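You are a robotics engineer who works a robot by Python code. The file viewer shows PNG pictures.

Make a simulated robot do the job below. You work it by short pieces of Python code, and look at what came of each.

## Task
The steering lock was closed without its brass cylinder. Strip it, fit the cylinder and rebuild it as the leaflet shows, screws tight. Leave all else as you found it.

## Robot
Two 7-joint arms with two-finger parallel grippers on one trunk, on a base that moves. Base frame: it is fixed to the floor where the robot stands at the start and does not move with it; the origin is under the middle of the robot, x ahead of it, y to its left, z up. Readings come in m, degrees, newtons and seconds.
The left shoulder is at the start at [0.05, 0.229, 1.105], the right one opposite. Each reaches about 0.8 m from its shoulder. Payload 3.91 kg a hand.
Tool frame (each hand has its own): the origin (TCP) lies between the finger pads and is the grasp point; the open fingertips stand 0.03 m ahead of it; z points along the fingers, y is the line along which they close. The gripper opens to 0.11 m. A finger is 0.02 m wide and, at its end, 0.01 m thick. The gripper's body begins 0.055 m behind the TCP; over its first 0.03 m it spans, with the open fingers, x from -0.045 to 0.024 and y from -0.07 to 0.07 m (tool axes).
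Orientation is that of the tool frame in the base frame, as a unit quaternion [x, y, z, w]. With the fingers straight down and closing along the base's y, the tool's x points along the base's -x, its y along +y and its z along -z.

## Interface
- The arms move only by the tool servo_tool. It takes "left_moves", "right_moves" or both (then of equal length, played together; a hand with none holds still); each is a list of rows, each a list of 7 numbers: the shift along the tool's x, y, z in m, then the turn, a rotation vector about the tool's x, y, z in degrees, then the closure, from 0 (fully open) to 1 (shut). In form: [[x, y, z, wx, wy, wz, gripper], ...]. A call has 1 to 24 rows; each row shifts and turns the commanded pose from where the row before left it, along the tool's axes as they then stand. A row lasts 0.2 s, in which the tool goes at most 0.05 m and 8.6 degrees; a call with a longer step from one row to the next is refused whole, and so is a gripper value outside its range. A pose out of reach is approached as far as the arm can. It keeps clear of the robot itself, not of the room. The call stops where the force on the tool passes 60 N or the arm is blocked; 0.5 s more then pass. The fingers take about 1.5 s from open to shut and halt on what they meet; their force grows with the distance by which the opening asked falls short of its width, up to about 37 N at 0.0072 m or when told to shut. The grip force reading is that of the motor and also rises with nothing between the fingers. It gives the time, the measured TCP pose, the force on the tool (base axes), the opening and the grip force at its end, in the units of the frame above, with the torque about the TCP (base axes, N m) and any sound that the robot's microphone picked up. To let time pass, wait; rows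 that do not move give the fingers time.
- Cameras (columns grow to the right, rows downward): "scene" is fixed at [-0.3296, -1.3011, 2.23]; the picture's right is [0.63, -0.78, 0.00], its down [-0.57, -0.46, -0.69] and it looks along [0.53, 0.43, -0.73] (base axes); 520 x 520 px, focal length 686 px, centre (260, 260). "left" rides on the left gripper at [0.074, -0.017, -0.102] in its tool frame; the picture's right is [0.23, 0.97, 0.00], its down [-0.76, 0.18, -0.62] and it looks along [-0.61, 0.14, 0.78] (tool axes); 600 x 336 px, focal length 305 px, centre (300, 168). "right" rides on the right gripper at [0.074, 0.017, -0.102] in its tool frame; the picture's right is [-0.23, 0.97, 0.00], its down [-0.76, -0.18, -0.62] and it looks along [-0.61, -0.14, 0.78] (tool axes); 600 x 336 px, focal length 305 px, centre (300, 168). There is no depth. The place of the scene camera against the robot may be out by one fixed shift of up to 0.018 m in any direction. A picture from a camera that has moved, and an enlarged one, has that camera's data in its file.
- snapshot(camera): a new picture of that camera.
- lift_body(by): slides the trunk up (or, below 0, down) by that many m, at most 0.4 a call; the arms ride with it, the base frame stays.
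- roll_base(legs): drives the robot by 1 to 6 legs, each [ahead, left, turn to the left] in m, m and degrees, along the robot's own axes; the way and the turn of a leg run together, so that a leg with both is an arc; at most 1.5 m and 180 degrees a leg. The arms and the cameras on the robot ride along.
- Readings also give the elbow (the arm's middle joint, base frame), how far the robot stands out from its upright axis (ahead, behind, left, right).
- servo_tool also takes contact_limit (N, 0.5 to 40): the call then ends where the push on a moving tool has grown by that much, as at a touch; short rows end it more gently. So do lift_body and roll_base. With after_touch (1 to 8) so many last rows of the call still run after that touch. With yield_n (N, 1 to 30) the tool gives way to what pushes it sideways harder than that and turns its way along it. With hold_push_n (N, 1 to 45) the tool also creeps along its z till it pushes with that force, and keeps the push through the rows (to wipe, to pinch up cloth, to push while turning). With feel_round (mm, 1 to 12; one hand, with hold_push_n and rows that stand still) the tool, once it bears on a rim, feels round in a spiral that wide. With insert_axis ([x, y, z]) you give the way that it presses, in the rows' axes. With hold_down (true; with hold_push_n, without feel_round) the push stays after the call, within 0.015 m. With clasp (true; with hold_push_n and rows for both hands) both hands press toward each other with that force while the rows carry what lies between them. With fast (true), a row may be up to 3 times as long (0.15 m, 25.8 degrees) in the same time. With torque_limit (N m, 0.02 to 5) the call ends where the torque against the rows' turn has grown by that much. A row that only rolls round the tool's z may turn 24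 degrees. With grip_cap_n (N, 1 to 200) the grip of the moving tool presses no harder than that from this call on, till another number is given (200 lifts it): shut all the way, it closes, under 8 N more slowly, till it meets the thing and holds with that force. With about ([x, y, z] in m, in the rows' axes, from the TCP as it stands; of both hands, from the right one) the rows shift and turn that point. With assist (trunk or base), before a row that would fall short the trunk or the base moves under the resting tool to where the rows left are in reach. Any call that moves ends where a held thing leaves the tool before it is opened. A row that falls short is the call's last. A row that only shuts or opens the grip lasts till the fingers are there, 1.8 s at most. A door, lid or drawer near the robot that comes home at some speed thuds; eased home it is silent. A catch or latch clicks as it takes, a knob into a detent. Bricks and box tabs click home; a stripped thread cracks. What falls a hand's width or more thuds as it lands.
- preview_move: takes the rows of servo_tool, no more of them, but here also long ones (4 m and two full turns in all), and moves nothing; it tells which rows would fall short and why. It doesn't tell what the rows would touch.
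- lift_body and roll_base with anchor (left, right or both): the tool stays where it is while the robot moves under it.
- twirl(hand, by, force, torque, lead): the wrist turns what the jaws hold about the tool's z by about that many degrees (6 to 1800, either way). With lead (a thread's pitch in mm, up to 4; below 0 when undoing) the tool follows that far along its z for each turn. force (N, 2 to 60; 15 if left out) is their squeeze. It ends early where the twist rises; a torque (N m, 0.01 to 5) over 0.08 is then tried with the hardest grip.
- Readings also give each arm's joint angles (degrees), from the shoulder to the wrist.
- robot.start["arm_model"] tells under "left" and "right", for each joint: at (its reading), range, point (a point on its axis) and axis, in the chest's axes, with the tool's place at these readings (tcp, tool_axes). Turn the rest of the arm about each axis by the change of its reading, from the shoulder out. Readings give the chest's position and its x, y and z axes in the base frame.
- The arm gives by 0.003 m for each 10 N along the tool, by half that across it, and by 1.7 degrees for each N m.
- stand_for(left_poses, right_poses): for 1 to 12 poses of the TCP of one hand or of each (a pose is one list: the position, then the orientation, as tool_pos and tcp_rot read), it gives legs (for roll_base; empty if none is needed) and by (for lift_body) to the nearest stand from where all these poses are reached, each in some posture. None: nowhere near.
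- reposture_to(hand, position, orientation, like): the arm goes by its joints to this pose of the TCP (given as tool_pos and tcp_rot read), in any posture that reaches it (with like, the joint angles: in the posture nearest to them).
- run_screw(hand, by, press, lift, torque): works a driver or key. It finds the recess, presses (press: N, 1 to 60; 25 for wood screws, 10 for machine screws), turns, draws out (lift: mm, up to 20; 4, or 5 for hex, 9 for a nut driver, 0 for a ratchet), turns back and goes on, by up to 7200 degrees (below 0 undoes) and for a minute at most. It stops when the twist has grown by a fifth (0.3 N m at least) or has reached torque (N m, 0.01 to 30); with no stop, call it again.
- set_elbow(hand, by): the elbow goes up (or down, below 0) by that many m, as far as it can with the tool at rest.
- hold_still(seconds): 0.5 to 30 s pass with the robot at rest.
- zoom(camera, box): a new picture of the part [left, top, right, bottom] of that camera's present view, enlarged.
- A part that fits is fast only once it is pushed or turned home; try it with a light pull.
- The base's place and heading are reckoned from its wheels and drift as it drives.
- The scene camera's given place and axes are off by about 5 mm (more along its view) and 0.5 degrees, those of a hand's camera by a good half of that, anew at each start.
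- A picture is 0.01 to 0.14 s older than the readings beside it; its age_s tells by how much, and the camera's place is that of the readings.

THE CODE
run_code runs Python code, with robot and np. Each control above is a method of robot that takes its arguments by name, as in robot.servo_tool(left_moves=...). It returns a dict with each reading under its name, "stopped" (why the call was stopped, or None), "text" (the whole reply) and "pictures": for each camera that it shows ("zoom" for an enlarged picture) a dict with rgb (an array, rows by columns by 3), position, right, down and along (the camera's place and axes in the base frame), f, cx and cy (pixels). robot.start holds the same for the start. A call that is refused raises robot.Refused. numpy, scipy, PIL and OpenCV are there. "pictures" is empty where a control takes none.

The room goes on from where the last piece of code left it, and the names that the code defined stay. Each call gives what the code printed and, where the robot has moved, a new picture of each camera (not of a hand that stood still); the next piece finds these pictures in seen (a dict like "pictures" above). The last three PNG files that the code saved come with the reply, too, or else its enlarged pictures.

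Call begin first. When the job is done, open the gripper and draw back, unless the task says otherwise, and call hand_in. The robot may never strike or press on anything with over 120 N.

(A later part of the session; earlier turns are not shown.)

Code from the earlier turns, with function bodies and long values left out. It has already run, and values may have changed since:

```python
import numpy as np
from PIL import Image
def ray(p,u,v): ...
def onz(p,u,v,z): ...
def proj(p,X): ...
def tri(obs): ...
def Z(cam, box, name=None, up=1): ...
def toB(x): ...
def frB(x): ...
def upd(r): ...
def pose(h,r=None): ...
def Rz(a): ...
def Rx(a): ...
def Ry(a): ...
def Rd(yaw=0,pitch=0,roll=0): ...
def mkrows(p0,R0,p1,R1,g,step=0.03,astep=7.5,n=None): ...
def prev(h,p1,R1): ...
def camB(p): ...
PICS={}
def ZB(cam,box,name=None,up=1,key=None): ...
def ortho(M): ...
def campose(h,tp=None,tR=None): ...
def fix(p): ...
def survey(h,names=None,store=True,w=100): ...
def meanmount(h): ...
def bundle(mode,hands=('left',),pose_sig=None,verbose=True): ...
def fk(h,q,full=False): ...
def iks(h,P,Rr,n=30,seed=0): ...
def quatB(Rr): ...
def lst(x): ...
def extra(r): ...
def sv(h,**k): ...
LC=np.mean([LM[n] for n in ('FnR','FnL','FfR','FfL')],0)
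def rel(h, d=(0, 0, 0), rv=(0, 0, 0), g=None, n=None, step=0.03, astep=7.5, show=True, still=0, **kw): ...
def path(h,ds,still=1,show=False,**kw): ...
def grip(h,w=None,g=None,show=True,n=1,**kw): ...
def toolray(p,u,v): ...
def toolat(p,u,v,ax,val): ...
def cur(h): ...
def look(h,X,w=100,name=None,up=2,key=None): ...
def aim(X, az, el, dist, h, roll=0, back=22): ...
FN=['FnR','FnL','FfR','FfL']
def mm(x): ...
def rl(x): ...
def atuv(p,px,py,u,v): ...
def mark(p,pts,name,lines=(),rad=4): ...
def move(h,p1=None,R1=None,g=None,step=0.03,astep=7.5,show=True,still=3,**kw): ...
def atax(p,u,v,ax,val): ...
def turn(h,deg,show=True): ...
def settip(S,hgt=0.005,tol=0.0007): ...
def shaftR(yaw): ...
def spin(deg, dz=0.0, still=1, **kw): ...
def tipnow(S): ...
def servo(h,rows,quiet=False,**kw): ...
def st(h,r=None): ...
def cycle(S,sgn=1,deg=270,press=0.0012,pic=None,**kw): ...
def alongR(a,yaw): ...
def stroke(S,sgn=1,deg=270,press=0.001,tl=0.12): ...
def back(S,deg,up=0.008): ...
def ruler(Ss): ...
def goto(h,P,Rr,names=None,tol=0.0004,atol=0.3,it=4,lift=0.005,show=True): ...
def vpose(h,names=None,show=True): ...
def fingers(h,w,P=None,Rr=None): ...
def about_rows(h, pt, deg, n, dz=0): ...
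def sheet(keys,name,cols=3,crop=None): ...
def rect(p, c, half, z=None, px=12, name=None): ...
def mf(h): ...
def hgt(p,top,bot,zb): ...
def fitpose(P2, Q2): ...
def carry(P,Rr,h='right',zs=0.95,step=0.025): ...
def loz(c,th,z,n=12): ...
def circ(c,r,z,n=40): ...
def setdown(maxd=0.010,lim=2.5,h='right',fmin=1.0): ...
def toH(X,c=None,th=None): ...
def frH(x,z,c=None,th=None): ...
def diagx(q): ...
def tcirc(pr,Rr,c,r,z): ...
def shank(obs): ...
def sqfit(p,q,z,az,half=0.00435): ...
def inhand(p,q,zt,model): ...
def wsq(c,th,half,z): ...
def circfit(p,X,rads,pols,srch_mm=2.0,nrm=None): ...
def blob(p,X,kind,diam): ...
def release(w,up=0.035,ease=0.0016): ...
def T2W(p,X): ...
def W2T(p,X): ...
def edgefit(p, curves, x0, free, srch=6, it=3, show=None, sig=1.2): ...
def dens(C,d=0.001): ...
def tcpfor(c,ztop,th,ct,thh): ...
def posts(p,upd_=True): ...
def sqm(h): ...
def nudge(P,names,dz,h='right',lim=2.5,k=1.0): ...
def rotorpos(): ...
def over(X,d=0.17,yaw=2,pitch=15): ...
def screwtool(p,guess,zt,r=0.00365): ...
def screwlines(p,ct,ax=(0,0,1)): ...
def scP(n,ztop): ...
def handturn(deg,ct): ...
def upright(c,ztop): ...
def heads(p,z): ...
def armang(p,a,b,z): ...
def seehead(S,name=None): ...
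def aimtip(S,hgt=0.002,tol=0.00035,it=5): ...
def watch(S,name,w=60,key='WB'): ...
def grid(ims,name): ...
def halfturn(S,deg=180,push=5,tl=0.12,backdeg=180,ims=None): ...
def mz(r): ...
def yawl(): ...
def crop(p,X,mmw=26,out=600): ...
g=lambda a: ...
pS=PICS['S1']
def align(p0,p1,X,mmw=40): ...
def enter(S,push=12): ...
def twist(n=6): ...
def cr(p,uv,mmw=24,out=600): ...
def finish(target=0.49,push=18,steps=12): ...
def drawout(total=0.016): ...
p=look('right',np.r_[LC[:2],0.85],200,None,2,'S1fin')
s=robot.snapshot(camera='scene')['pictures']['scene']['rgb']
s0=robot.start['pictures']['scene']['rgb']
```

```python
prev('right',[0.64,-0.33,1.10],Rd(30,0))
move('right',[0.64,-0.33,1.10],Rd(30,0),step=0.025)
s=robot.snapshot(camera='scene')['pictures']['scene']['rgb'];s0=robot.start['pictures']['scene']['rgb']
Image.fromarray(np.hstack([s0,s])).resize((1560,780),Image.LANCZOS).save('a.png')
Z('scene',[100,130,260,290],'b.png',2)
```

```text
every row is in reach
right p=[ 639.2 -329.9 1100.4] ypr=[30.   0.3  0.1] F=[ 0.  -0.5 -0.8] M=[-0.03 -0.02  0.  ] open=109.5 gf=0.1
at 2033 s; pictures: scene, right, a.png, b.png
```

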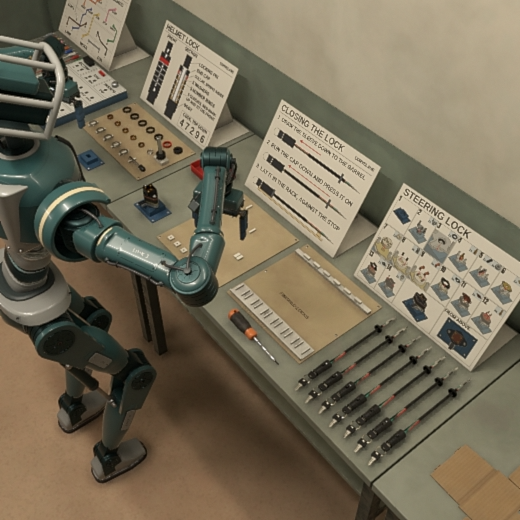

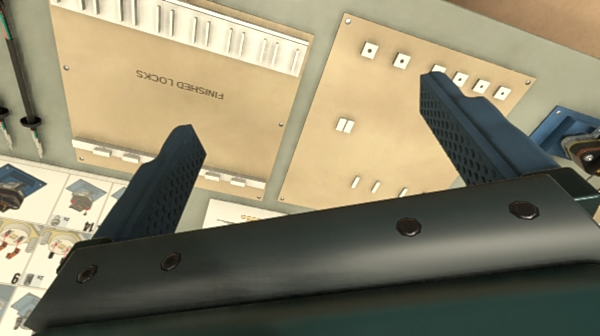

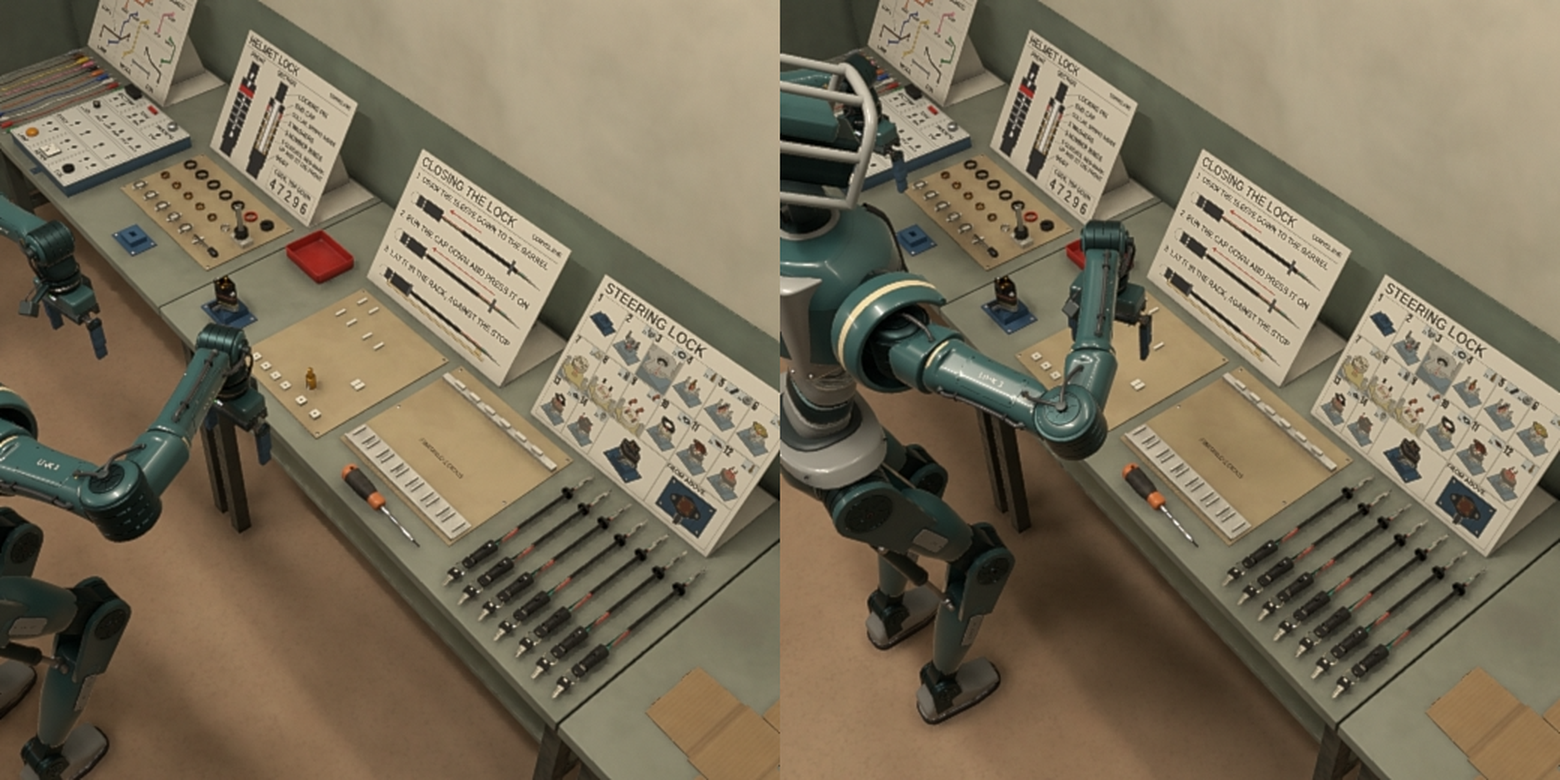

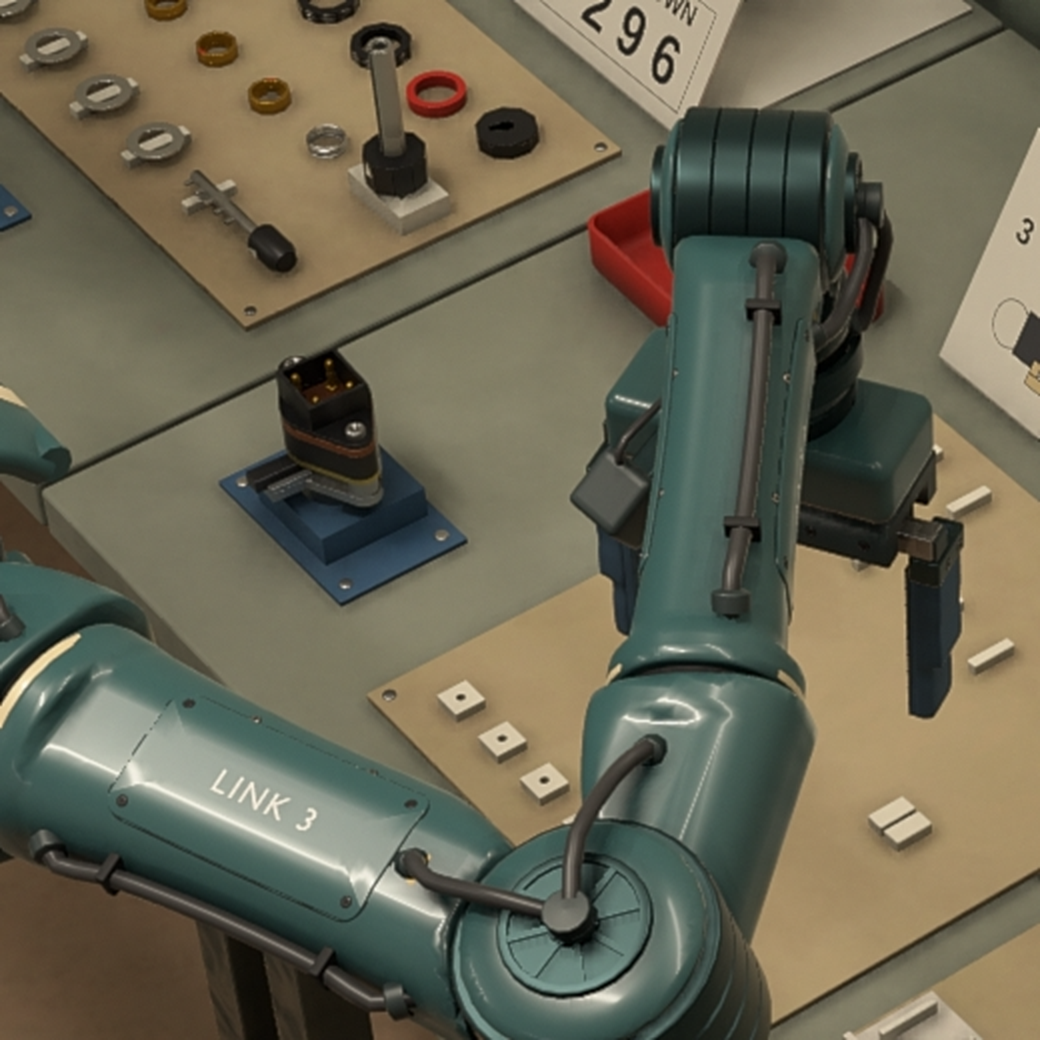

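Request:
hand_in()

```text
Handed in.
```

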